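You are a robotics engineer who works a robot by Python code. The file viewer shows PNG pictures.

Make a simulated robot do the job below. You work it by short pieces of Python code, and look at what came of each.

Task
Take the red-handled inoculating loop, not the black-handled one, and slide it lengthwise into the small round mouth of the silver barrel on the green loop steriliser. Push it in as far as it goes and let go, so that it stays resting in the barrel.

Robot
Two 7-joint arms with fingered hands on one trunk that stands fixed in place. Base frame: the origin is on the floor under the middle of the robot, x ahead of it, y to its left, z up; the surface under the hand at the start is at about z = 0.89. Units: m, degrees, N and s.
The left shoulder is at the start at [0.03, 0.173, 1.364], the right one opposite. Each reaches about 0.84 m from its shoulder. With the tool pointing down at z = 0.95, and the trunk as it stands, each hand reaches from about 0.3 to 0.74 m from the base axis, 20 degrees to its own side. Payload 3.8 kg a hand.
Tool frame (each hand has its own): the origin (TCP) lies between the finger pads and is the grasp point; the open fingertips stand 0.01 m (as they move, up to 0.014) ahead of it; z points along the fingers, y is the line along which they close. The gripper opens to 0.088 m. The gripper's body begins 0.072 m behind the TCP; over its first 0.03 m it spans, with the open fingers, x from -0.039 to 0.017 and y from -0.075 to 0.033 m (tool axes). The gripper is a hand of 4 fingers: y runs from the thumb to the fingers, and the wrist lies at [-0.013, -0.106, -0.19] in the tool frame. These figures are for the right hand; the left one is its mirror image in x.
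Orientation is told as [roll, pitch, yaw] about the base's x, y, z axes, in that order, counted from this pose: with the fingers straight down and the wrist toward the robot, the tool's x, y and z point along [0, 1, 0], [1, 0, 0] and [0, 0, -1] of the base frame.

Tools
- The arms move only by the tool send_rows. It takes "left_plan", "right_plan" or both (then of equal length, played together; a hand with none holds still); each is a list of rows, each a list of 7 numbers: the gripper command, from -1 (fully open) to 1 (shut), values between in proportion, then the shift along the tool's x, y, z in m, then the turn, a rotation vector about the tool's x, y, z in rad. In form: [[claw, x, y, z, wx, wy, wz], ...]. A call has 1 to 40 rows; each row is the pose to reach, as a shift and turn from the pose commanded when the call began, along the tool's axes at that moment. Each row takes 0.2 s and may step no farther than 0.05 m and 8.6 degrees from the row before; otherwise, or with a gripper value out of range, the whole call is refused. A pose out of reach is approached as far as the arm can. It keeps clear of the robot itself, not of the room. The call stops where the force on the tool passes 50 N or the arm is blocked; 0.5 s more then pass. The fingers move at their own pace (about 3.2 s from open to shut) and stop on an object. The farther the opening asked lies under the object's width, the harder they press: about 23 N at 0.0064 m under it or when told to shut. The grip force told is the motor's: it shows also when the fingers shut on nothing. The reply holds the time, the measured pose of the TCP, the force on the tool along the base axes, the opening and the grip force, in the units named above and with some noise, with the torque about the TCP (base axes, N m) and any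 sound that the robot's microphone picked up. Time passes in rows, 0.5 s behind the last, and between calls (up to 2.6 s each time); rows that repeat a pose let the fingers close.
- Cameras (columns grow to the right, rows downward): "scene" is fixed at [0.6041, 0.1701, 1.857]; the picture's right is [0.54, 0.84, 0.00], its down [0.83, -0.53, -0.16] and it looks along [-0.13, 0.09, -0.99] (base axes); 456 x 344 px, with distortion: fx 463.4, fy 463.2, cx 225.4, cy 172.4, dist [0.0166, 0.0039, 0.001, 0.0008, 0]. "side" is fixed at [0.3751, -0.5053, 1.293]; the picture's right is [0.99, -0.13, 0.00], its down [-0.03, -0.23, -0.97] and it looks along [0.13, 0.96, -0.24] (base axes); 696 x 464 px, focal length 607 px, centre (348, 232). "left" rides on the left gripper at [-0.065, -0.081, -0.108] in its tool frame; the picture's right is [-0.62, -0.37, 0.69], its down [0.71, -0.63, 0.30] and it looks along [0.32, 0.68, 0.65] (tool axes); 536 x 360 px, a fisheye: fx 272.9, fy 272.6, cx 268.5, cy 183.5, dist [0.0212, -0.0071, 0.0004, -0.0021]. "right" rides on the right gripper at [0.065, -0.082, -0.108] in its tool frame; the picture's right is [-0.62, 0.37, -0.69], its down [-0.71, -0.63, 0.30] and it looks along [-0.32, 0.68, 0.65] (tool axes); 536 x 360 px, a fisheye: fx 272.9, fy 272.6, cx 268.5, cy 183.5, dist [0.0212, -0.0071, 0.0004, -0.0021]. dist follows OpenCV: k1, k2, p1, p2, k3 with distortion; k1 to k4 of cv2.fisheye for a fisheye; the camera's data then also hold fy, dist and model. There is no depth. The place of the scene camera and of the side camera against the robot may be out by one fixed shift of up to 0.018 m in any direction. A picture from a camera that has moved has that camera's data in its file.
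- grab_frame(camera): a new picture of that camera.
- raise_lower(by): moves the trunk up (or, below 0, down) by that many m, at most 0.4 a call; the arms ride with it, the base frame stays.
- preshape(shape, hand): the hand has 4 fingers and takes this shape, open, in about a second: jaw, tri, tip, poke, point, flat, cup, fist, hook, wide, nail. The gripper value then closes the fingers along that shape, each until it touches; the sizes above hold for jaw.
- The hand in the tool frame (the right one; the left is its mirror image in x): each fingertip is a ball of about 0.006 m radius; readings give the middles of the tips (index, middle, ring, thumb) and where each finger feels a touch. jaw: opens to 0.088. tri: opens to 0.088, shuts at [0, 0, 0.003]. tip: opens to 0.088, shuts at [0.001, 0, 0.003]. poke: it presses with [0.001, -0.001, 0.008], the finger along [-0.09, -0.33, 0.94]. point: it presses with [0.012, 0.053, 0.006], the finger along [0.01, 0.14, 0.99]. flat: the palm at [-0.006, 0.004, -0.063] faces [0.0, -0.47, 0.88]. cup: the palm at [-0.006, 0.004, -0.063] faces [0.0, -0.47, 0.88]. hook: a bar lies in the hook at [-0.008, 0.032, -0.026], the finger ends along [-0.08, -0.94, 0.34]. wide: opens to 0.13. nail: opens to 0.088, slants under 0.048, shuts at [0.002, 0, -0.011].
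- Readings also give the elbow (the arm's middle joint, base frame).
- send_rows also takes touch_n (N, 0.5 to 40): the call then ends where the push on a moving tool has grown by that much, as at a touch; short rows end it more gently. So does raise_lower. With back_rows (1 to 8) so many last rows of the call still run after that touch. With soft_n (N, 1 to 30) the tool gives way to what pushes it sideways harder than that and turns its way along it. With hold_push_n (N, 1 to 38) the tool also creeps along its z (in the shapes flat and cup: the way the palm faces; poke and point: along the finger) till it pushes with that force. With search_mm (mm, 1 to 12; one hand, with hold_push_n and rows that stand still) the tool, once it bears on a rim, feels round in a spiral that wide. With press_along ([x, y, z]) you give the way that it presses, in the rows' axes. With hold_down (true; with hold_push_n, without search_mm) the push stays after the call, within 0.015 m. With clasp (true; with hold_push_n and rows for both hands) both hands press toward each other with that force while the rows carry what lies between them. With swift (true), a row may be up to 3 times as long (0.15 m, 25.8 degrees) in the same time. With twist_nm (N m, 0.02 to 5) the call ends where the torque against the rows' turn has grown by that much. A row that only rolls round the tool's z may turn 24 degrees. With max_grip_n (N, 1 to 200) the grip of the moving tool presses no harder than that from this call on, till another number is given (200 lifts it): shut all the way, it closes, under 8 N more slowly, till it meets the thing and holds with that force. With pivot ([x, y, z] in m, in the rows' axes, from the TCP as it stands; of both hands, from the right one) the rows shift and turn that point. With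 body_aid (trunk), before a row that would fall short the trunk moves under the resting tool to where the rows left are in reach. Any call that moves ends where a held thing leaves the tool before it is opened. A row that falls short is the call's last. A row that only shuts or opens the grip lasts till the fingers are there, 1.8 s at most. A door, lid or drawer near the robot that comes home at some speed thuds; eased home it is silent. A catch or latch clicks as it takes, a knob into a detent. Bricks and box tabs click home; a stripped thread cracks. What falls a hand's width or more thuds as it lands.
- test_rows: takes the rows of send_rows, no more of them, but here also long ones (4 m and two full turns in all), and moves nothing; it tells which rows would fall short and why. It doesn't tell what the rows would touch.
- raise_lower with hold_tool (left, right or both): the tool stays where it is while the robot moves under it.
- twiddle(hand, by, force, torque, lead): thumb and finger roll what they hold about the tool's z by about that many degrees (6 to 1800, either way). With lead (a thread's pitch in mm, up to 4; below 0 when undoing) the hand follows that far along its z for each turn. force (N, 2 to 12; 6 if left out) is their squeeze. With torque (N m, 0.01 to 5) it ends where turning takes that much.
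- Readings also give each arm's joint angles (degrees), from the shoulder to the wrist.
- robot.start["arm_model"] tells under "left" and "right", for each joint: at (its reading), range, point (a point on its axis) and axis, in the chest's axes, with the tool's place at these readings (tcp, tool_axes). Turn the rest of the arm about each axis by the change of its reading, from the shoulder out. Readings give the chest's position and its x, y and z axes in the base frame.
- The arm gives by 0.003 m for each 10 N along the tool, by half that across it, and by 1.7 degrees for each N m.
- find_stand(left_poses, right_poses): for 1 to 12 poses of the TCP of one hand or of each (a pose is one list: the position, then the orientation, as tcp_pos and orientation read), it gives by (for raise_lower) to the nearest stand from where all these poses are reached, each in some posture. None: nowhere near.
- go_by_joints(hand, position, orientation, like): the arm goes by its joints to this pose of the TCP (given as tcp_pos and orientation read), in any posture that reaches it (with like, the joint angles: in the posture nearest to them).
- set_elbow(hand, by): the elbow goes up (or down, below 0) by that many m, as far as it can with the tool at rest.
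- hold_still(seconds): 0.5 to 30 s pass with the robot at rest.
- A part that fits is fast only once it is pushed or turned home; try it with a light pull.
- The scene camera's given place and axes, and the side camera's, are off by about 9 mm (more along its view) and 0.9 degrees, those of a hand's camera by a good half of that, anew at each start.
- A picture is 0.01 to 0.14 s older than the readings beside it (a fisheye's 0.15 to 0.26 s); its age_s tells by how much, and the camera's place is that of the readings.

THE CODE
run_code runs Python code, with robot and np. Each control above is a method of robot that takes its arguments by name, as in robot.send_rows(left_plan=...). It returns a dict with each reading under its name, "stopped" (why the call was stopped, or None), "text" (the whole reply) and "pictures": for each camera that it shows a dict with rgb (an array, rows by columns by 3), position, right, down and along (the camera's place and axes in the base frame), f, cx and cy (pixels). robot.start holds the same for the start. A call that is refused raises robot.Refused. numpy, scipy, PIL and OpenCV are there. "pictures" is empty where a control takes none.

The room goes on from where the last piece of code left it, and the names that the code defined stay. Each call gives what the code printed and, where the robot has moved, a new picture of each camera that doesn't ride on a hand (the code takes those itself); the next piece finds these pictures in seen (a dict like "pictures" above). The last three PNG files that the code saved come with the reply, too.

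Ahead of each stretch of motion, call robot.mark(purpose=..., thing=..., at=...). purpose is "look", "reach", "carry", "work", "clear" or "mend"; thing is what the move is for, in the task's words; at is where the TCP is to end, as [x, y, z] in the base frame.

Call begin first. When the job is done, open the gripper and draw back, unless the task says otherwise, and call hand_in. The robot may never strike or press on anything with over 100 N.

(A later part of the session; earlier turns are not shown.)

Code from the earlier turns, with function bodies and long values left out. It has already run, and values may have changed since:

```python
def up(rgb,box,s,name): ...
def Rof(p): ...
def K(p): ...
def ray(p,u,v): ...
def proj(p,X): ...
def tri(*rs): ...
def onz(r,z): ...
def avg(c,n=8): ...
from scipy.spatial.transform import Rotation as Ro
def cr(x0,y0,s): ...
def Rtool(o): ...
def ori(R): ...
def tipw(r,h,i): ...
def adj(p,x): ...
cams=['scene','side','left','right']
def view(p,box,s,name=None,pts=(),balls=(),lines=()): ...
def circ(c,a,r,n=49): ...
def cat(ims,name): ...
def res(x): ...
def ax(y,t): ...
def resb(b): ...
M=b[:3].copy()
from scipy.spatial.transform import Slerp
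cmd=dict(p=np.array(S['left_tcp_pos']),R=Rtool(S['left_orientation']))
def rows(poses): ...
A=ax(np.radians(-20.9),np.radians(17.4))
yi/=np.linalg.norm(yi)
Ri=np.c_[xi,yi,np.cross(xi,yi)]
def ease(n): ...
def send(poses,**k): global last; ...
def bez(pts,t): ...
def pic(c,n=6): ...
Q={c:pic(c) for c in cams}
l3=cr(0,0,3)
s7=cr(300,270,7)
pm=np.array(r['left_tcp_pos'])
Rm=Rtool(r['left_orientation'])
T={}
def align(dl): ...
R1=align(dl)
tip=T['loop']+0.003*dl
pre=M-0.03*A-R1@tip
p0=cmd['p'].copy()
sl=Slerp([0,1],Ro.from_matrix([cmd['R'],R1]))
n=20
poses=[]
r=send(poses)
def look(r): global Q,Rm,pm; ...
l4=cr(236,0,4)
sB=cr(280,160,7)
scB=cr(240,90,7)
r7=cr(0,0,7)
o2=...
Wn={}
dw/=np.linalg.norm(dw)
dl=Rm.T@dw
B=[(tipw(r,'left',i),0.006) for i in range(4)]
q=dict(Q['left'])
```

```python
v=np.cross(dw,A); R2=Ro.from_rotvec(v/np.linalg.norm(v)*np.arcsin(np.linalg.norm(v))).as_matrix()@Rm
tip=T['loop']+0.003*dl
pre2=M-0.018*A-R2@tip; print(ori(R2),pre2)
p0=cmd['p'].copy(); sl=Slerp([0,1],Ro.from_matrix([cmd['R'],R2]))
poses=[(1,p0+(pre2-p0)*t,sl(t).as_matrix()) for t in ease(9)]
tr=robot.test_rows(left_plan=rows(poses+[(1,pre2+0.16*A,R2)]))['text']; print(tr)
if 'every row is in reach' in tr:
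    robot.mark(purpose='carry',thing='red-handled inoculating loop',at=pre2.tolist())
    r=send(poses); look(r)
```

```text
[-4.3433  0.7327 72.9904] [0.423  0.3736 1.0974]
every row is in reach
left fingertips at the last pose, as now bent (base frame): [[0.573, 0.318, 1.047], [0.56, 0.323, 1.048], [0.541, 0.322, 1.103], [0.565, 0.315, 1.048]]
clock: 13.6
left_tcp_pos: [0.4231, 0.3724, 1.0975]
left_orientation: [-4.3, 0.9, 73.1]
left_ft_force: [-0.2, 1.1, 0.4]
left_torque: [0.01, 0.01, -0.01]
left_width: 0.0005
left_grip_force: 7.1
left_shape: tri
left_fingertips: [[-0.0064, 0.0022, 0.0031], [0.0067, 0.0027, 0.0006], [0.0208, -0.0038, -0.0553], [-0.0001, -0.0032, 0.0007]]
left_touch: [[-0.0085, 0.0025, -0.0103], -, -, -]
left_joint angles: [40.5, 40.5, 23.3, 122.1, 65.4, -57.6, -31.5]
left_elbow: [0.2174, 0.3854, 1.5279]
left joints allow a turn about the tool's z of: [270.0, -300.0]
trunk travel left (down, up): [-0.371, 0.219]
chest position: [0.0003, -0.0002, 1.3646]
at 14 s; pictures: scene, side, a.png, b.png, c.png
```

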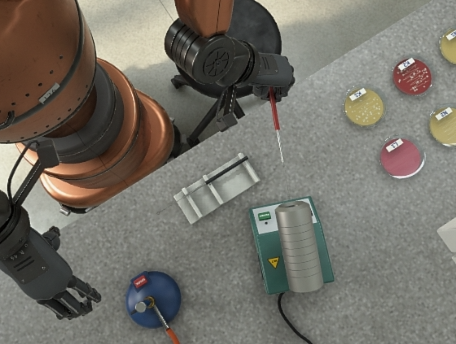

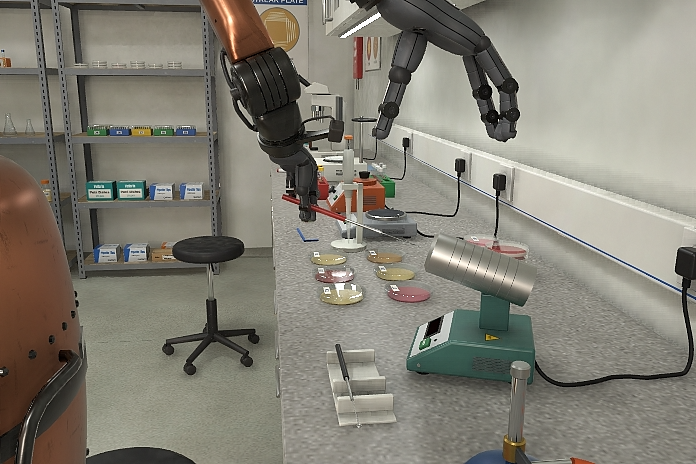

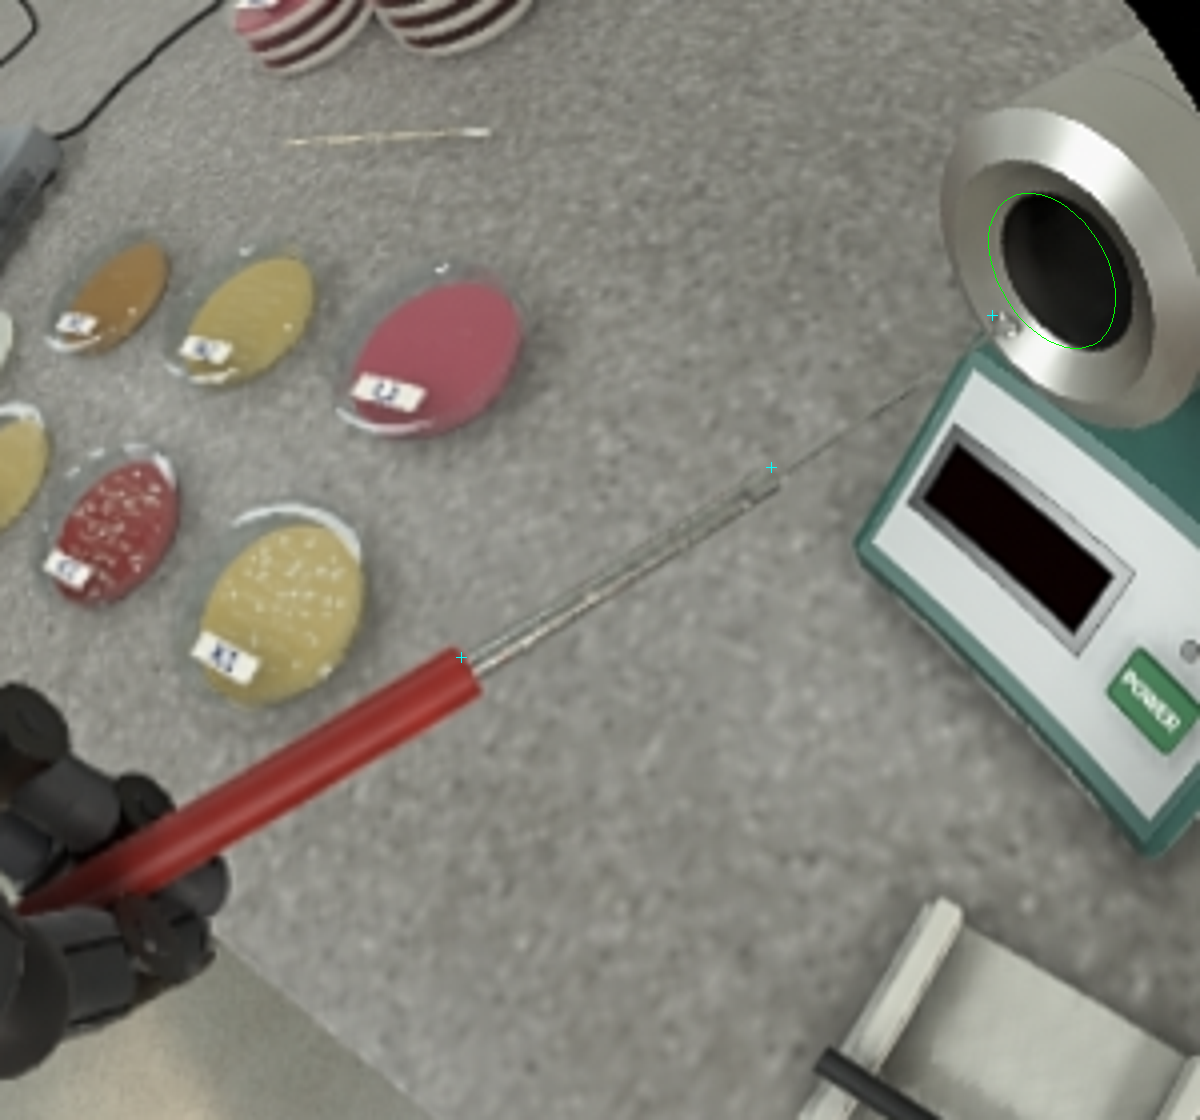

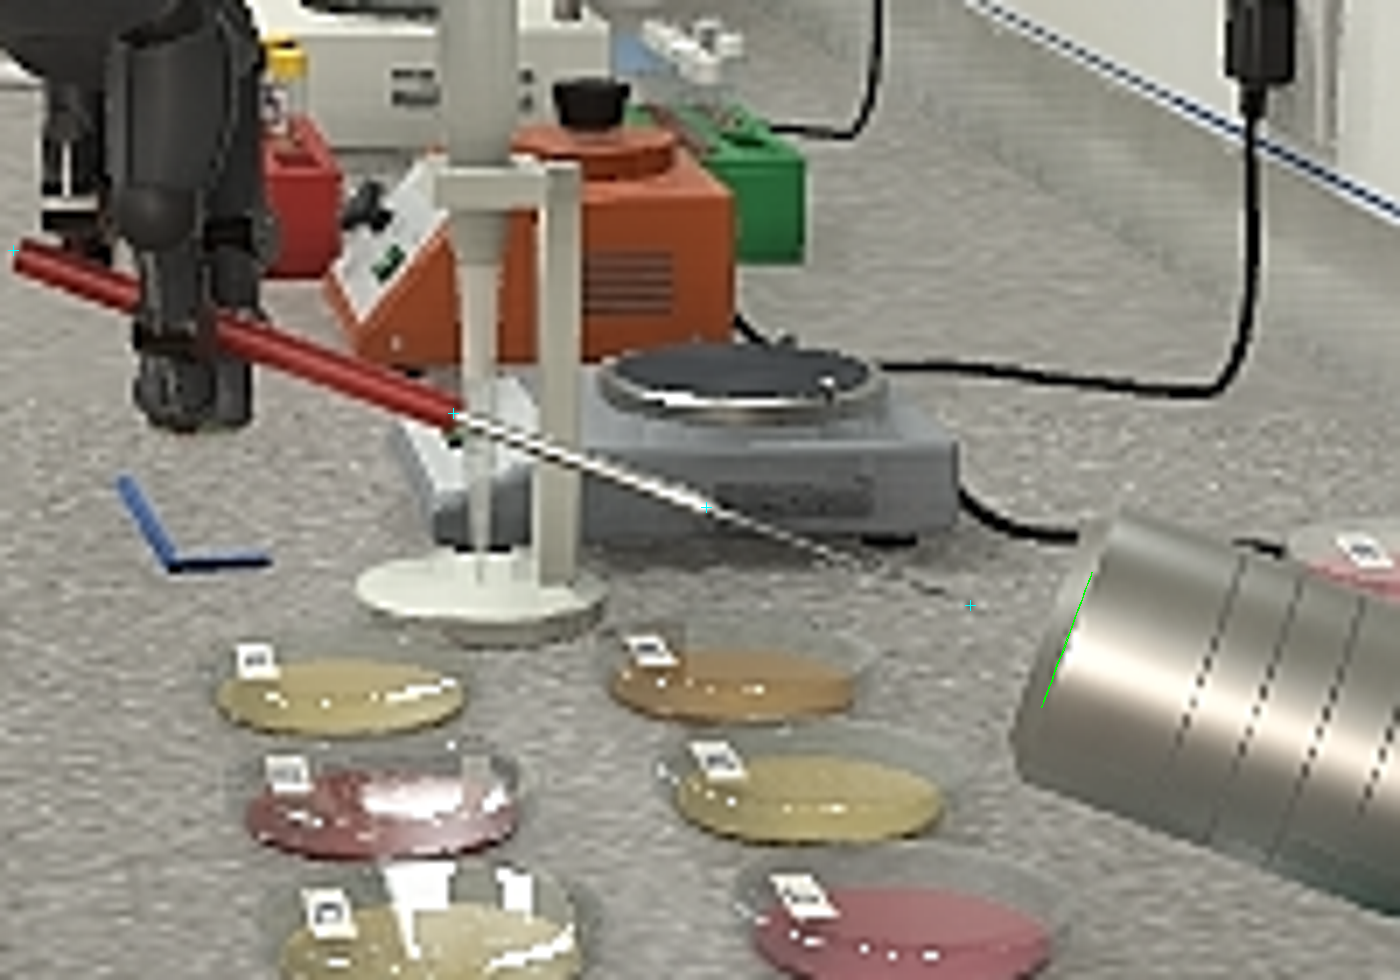

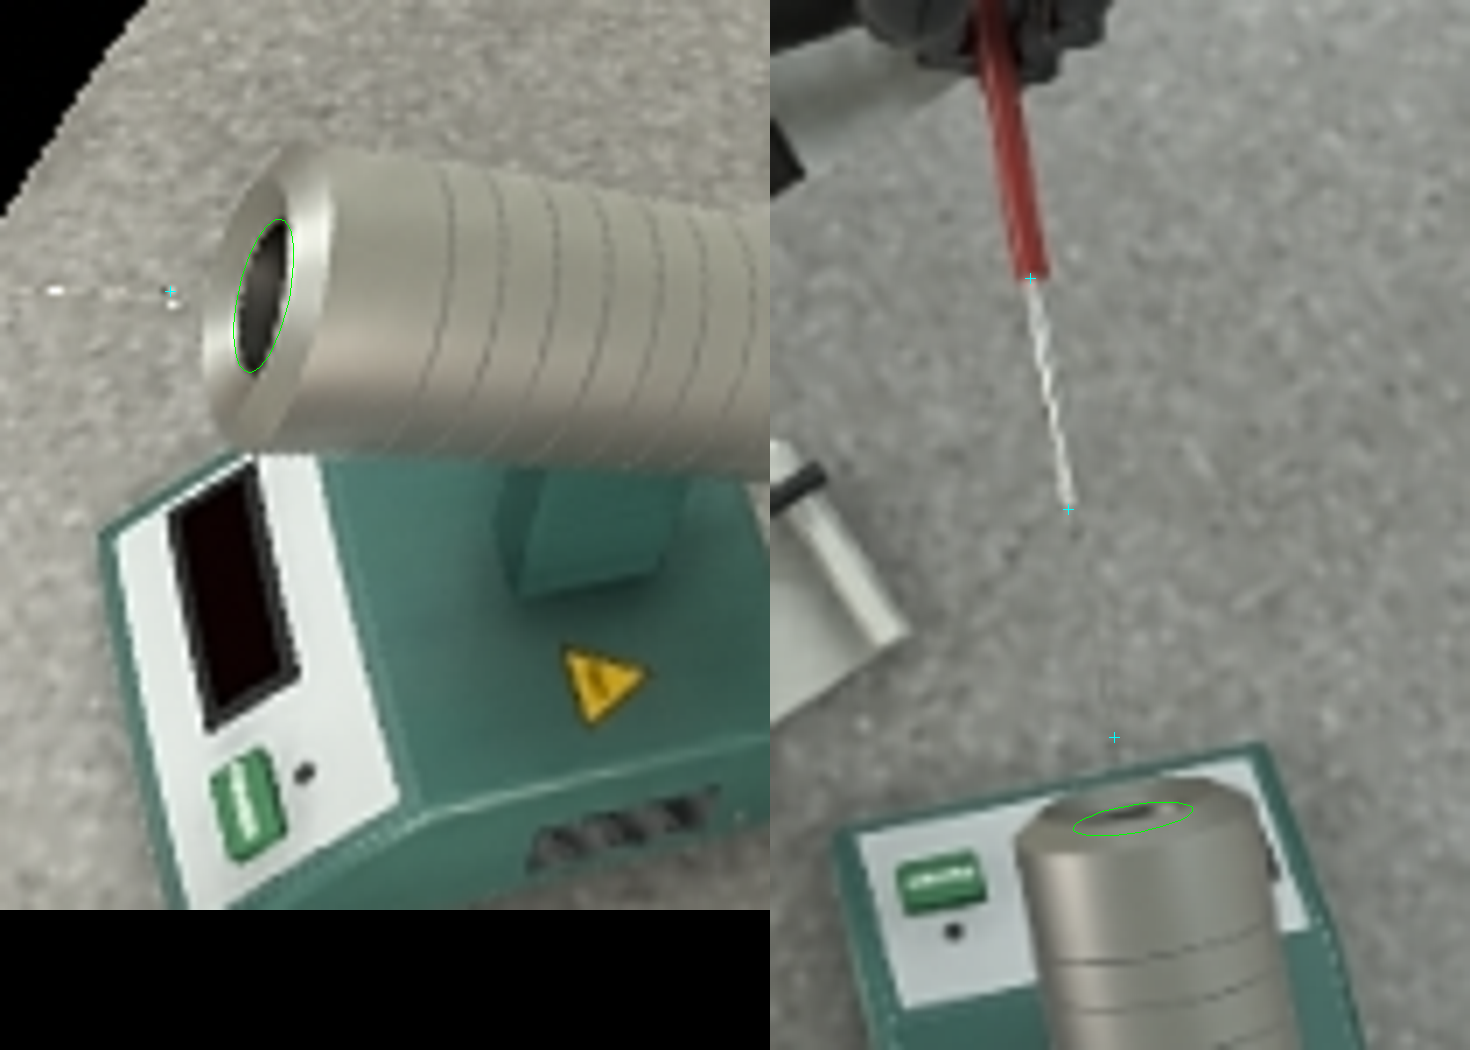

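```python
def look2(r):
    global Q,pm,Rm
    Q={c:pic(c) for c in cams}
    pm=np.array(r['left_tcp_pos']);Rm=Rtool(r['left_orientation'])
    pts=[pm+Rm@T[k] for k in T]; L=[circ(M,A,0.0146)]
    view(Q['left'],(236,0,536,280),4,'a.png',pts=pts,lines=L)
    view(Q['side'],(350,180,550,320),7,'b.png',pts=pts,lines=L)
    cat([view(Q['right'],(0,0,110,130),7,pts=pts,lines=L),view(Q['scene'],(240,130,340,280),7,pts=pts,lines=L)],'c.png')
    print('tip depth if unslipped',(pm+Rm@tip-M)@A)
p0=cmd['p'].copy(); p1=pre2+0.118*A
robot.mark(purpose='work',thing='red-handled inoculating loop into the steriliser barrel',at=p1.tolist())
r=send([(1,p0+(p1-p0)*t,R2) for t in ease(14)]); look2(r)
```

```text
clock: 16.6
left_tcp_pos: [0.5285, 0.3336, 1.0606]
left_orientation: [-4.2, 0.9, 73.1]
left_ft_force: [-0.2, -0.2, 0.4]
left_torque: [0.03, 0.0, 0.01]
left_width: 0.0005
left_grip_force: 7.1
left_shape: tri
left_fingertips: [[-0.0064, 0.0022, 0.0031], [0.0067, 0.0027, 0.0006], [0.0208, -0.0038, -0.0553], [-0.0001, -0.0032, 0.0007]]
left_touch: [[-0.0098, 0.0026, -0.0113], -, -, -]
left_joint angles: [31.1, 57.1, 24.8, 97.7, 72.8, -62.1, -41.4]
left_elbow: [0.2862, 0.3525, 1.4579]
left joints allow a turn about the tool's z of: [210.0, -110.0]
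trunk travel left (down, up): [-0.371, 0.219]
chest position: [0.0003, -0.0003, 1.3641]
tip depth if unslipped 0.10065637087114919
at 17 s; pictures: scene, side, a.png, b.png, c.png
```

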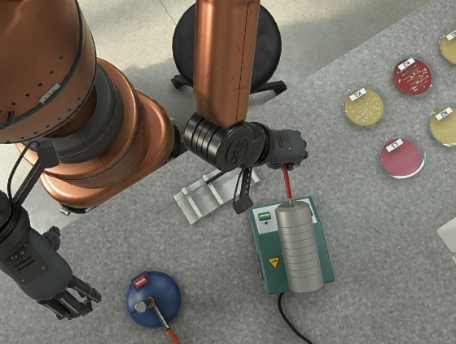

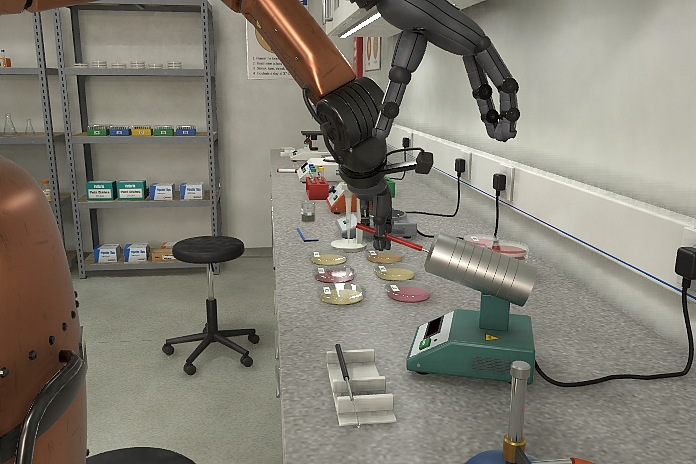

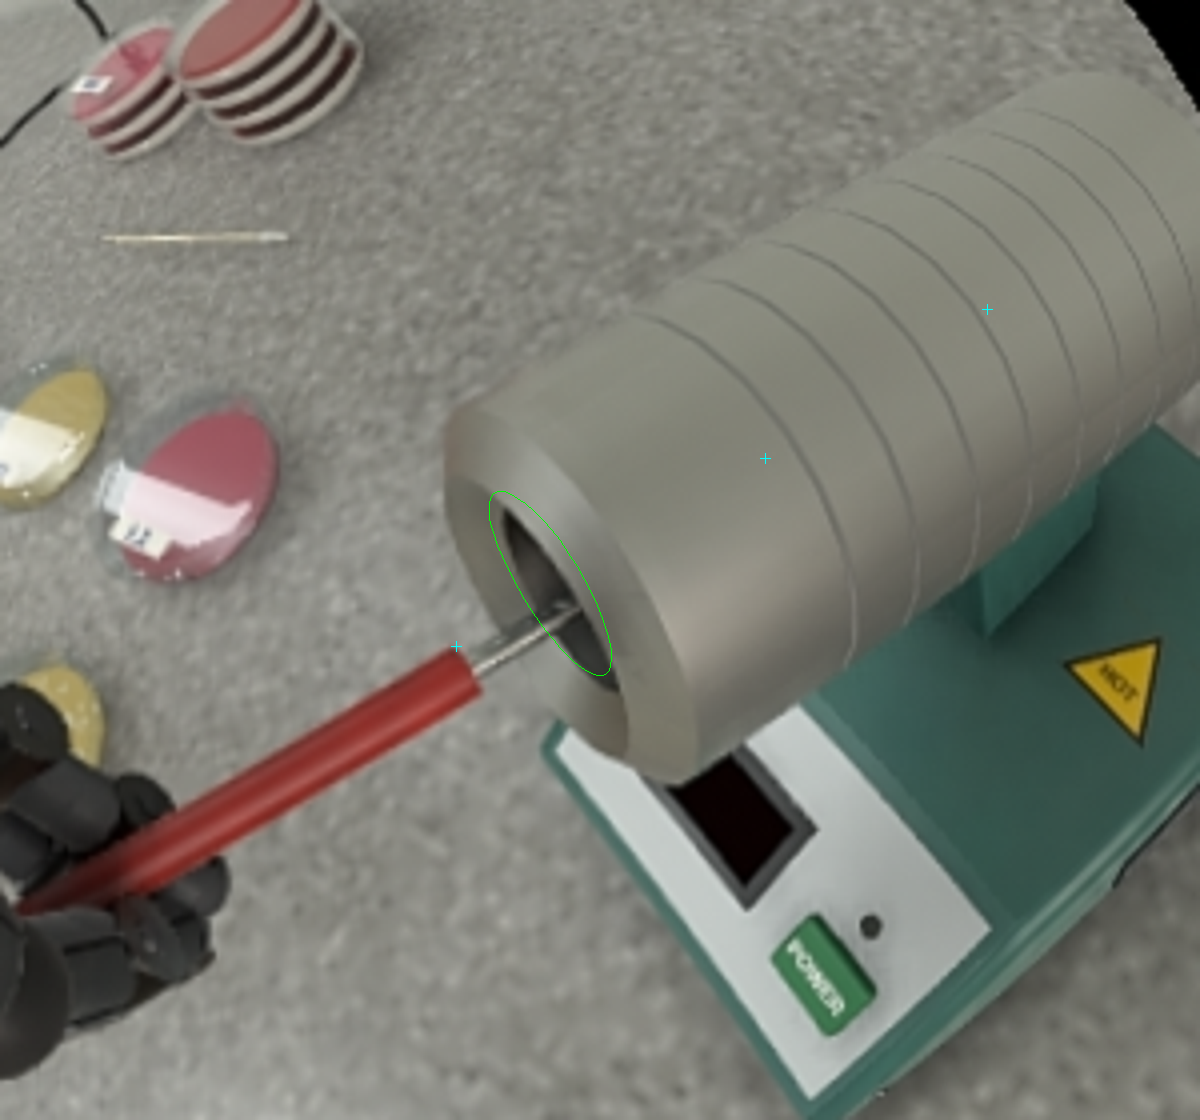

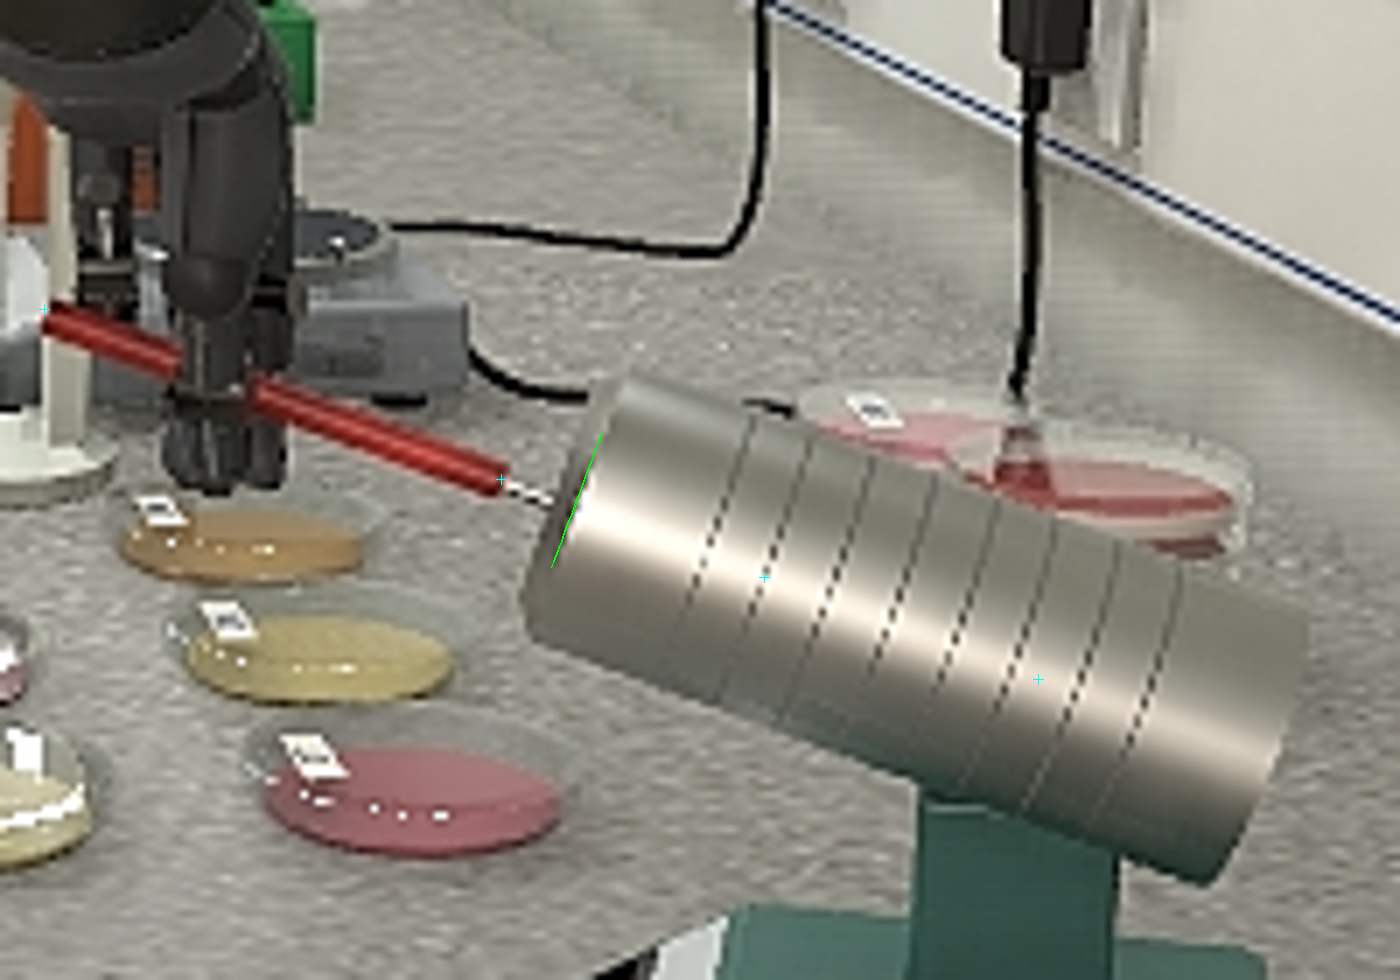

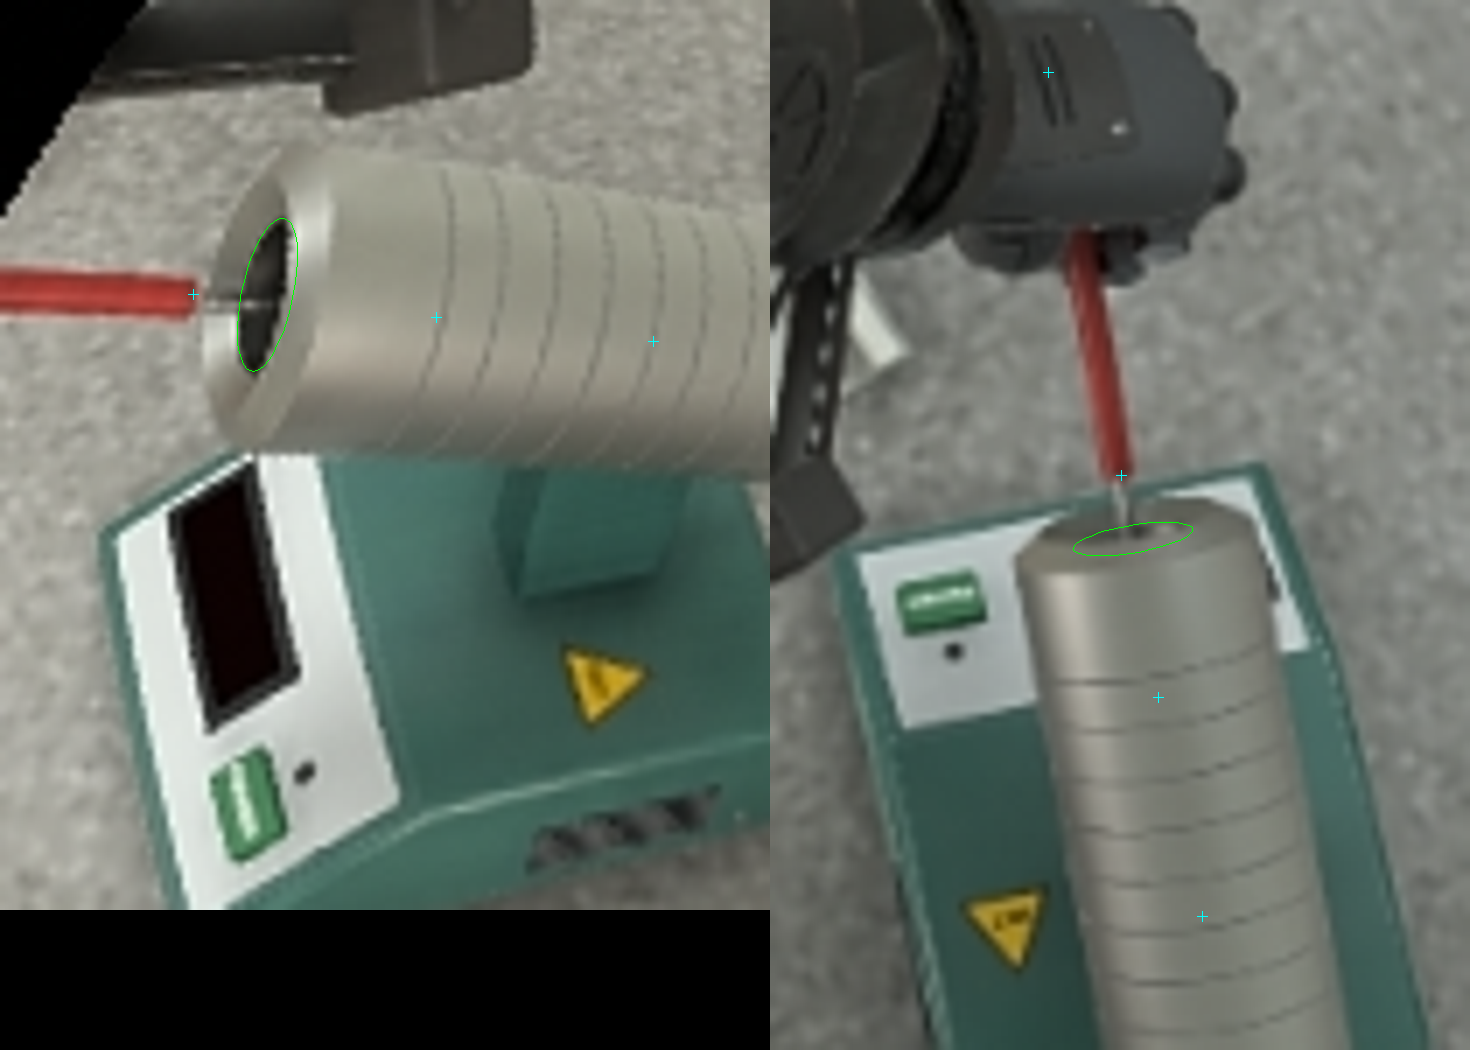

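```python
dn=Ri[:,2]
p0=cmd['p'].copy(); p1=pre2+0.157*A+0.005*dn+0.001*yi
robot.mark(purpose='work',thing='red-handled inoculating loop into the steriliser barrel',at=p1.tolist())
r=send([(1,p0+(p1-p0)*t,R2) for t in np.arange(1,12)/11],touch_n=2.5); print(r['stopped']); look2(r)
```

```text
clock: 19.3
left_tcp_pos: [0.5629, 0.3209, 1.043]
left_orientation: [-4.2, 0.9, 73.0]
left_ft_force: [-1.2, 0.7, -0.4]
left_torque: [0.01, 0.01, -0.02]
left_width: 0.0007
left_grip_force: 9.3
left_shape: tri
left_fingertips: [[-0.0067, 0.0029, 0.0024], [0.0067, 0.0027, 0.0006], [0.0208, -0.0038, -0.0553], [0.0002, -0.0019, 0.0009]]
left_touch: [[-0.0083, 0.0031, -0.0108], -, [0.0256, 0.0044, -0.0292], -]
left_joint angles: [27.9, 63.1, 24.4, 87.6, 74.7, -62.3, -45.5]
left_elbow: [0.3017, 0.3364, 1.431]
left joints allow a turn about the tool's z of: [170.0, -70.0]
trunk travel left (down, up): [-0.371, 0.219]
chest position: [0.0001, -0.0002, 1.3641]
None
tip depth if unslipped 0.1409092318136502
at 19 s; pictures: scene, side, a.png, b.png, c.png
```

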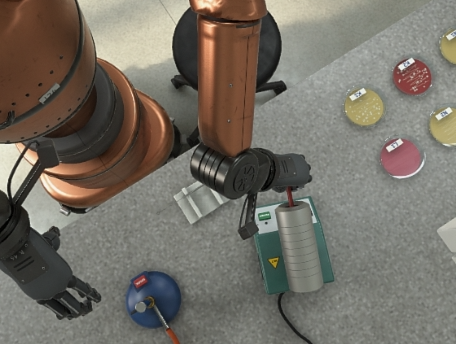

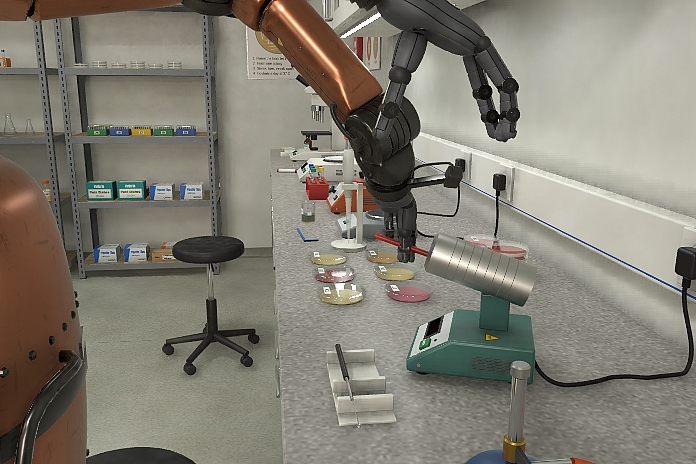

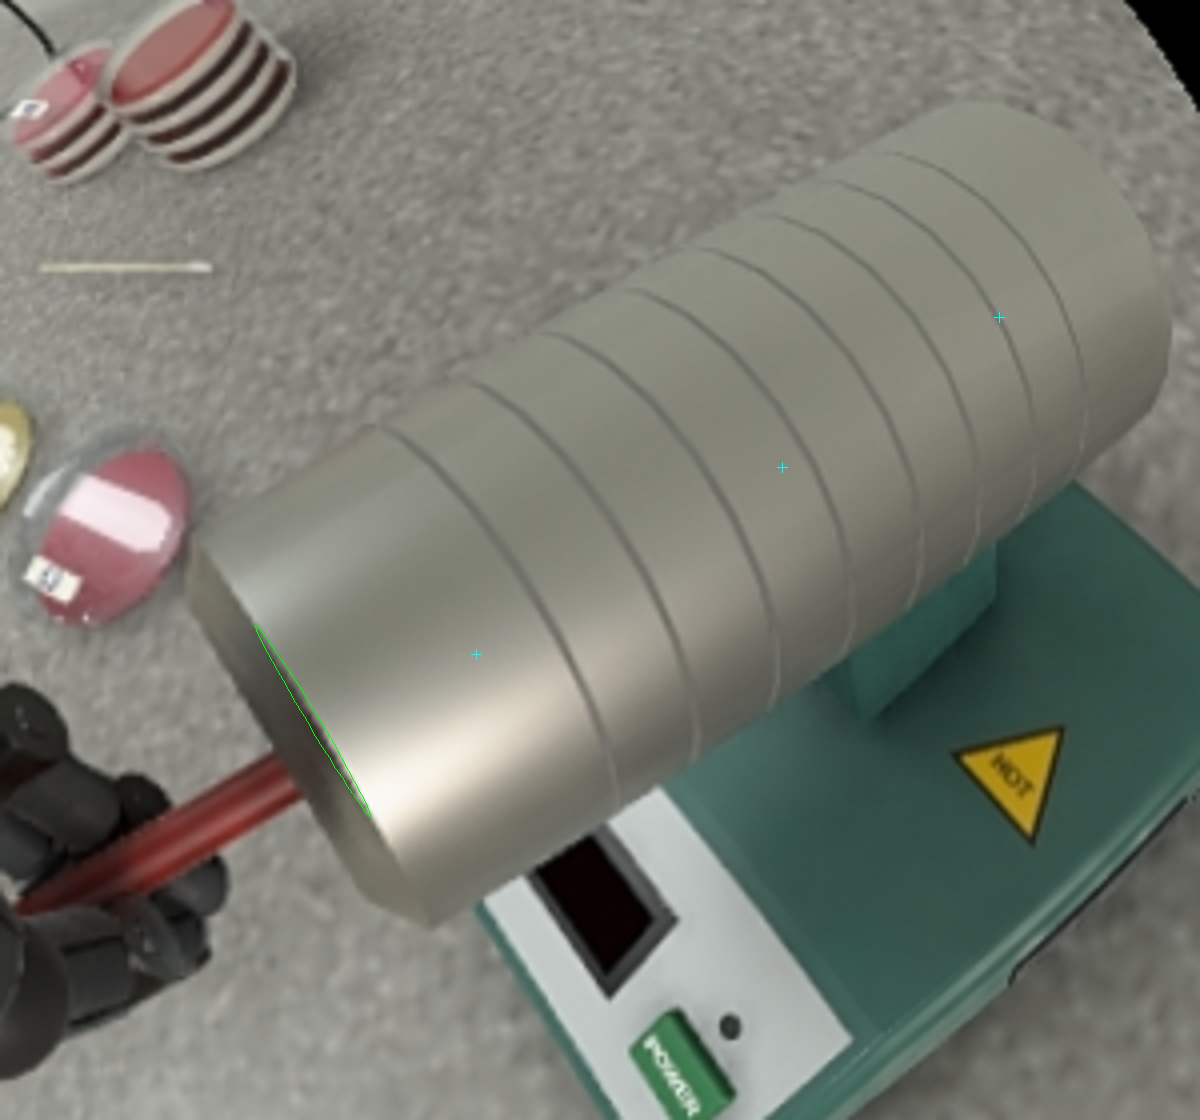

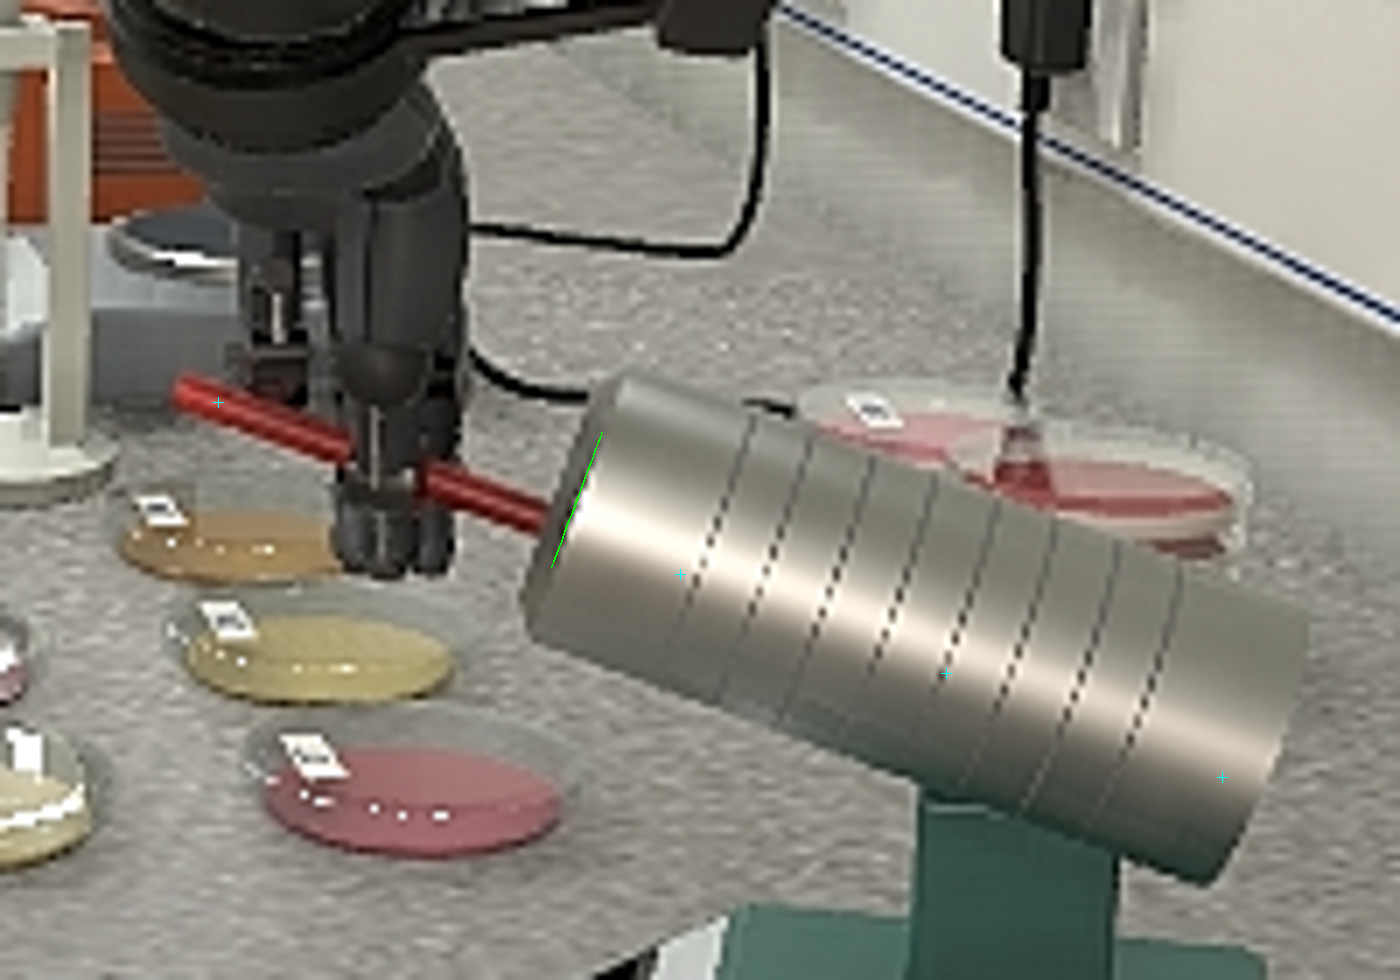

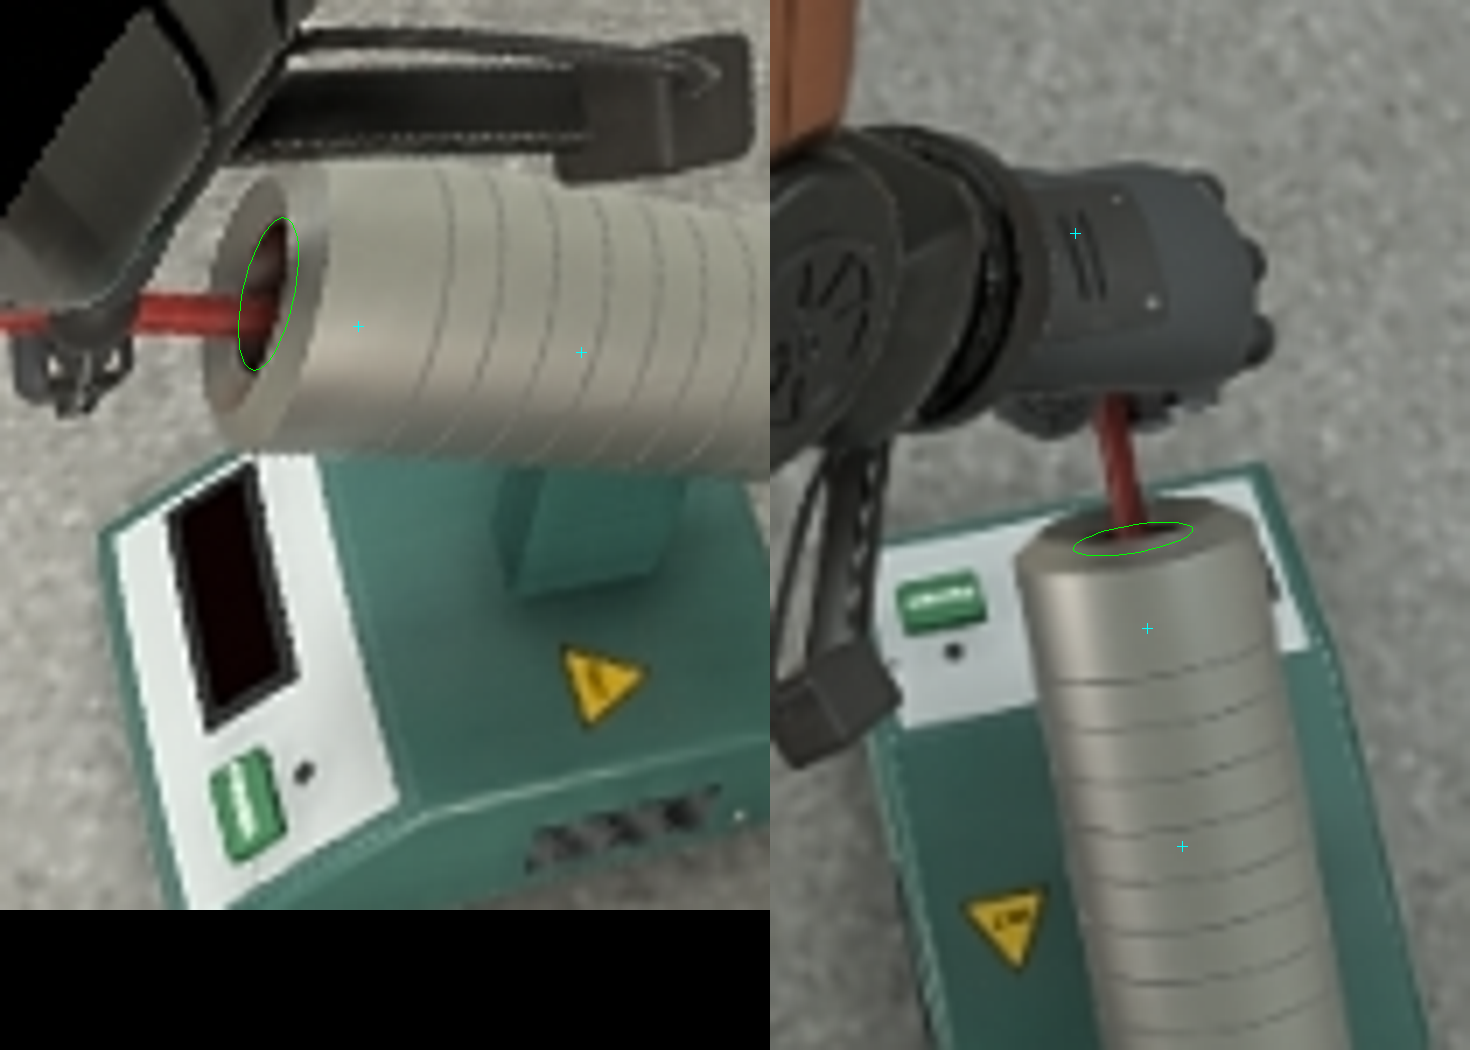

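```python
sC=cr(350,180,7)
def onplane(rr):
    o,d=rr; return o+d*((M-o)@yi)/(d@yi)
bk=onplane(ray(Q['side'],*sC(177,390))); print('back end at the stop',bk,(bk-M)@A,(bk-M)@dn)
p0=cmd['p'].copy(); Ah=A*[1,1,0]; Ah/=np.linalg.norm(Ah); Z=np.array([0,0,1.])
pa=p0+0.004*Z; pe=p0+0.11*Z-0.07*Ah
robot.mark(purpose='clear',thing='red-handled inoculating loop',at=pe.tolist())
poses=[(0.88,p0,R2),(0.76,p0,R2),(0.64,p0+0.0005*Z,R2),(0.52,p0+0.001*Z,R2),(0.40,p0+0.002*Z,R2),(0.28,pa,R2)]
poses+=[(max(0.0,0.16-0.12*i),bez([pa,pa+0.06*Z,pe],t),R2) for i,t in enumerate(ease(10))]
r=send(poses)
Q={c:pic(c) for c in cams}
view(Q['left'],(0,0,536,360),2,'a.png')
view(Q['side'],(350,180,550,320),7,'b.png',pts=[bk])
cat([view(Q['right'],(0,0,110,130),7),view(Q['scene'],(240,130,340,280),7,pts=[bk])],'c.png')
```

```text
back end at the stop [0.5189 0.3372 1.0726] -0.0842404406647001 0.007613937717560025
clock: 23.9
left_tcp_pos: [0.4977, 0.3462, 1.1555]
left_orientation: [-4.3, 0.9, 73.0]
left_ft_force: [-0.6, -0.9, -0.7]
left_torque: [0.01, 0.0, 0.0]
left_width: 0.0427
left_grip_force: 0.0
left_shape: tri
left_fingertips: [[-0.0088, 0.0259, 0.0042], [0.0068, 0.0281, 0.0028], [0.0215, -0.0061, -0.0465], [0.0006, -0.0293, 0.003]]
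left_joint angles: [34.0, 40.7, 29.4, 108.6, 81.2, -62.3, -46.8]
left_elbow: [0.23, 0.3606, 1.5348]
left joints allow a turn about the tool's z of: [250.0, -290.0]
trunk travel left (down, up): [-0.371, 0.219]
chest position: [0.0001, -0.0002, 1.364]
at 24 s; pictures: scene, side, a.png, b.png, c.png
```

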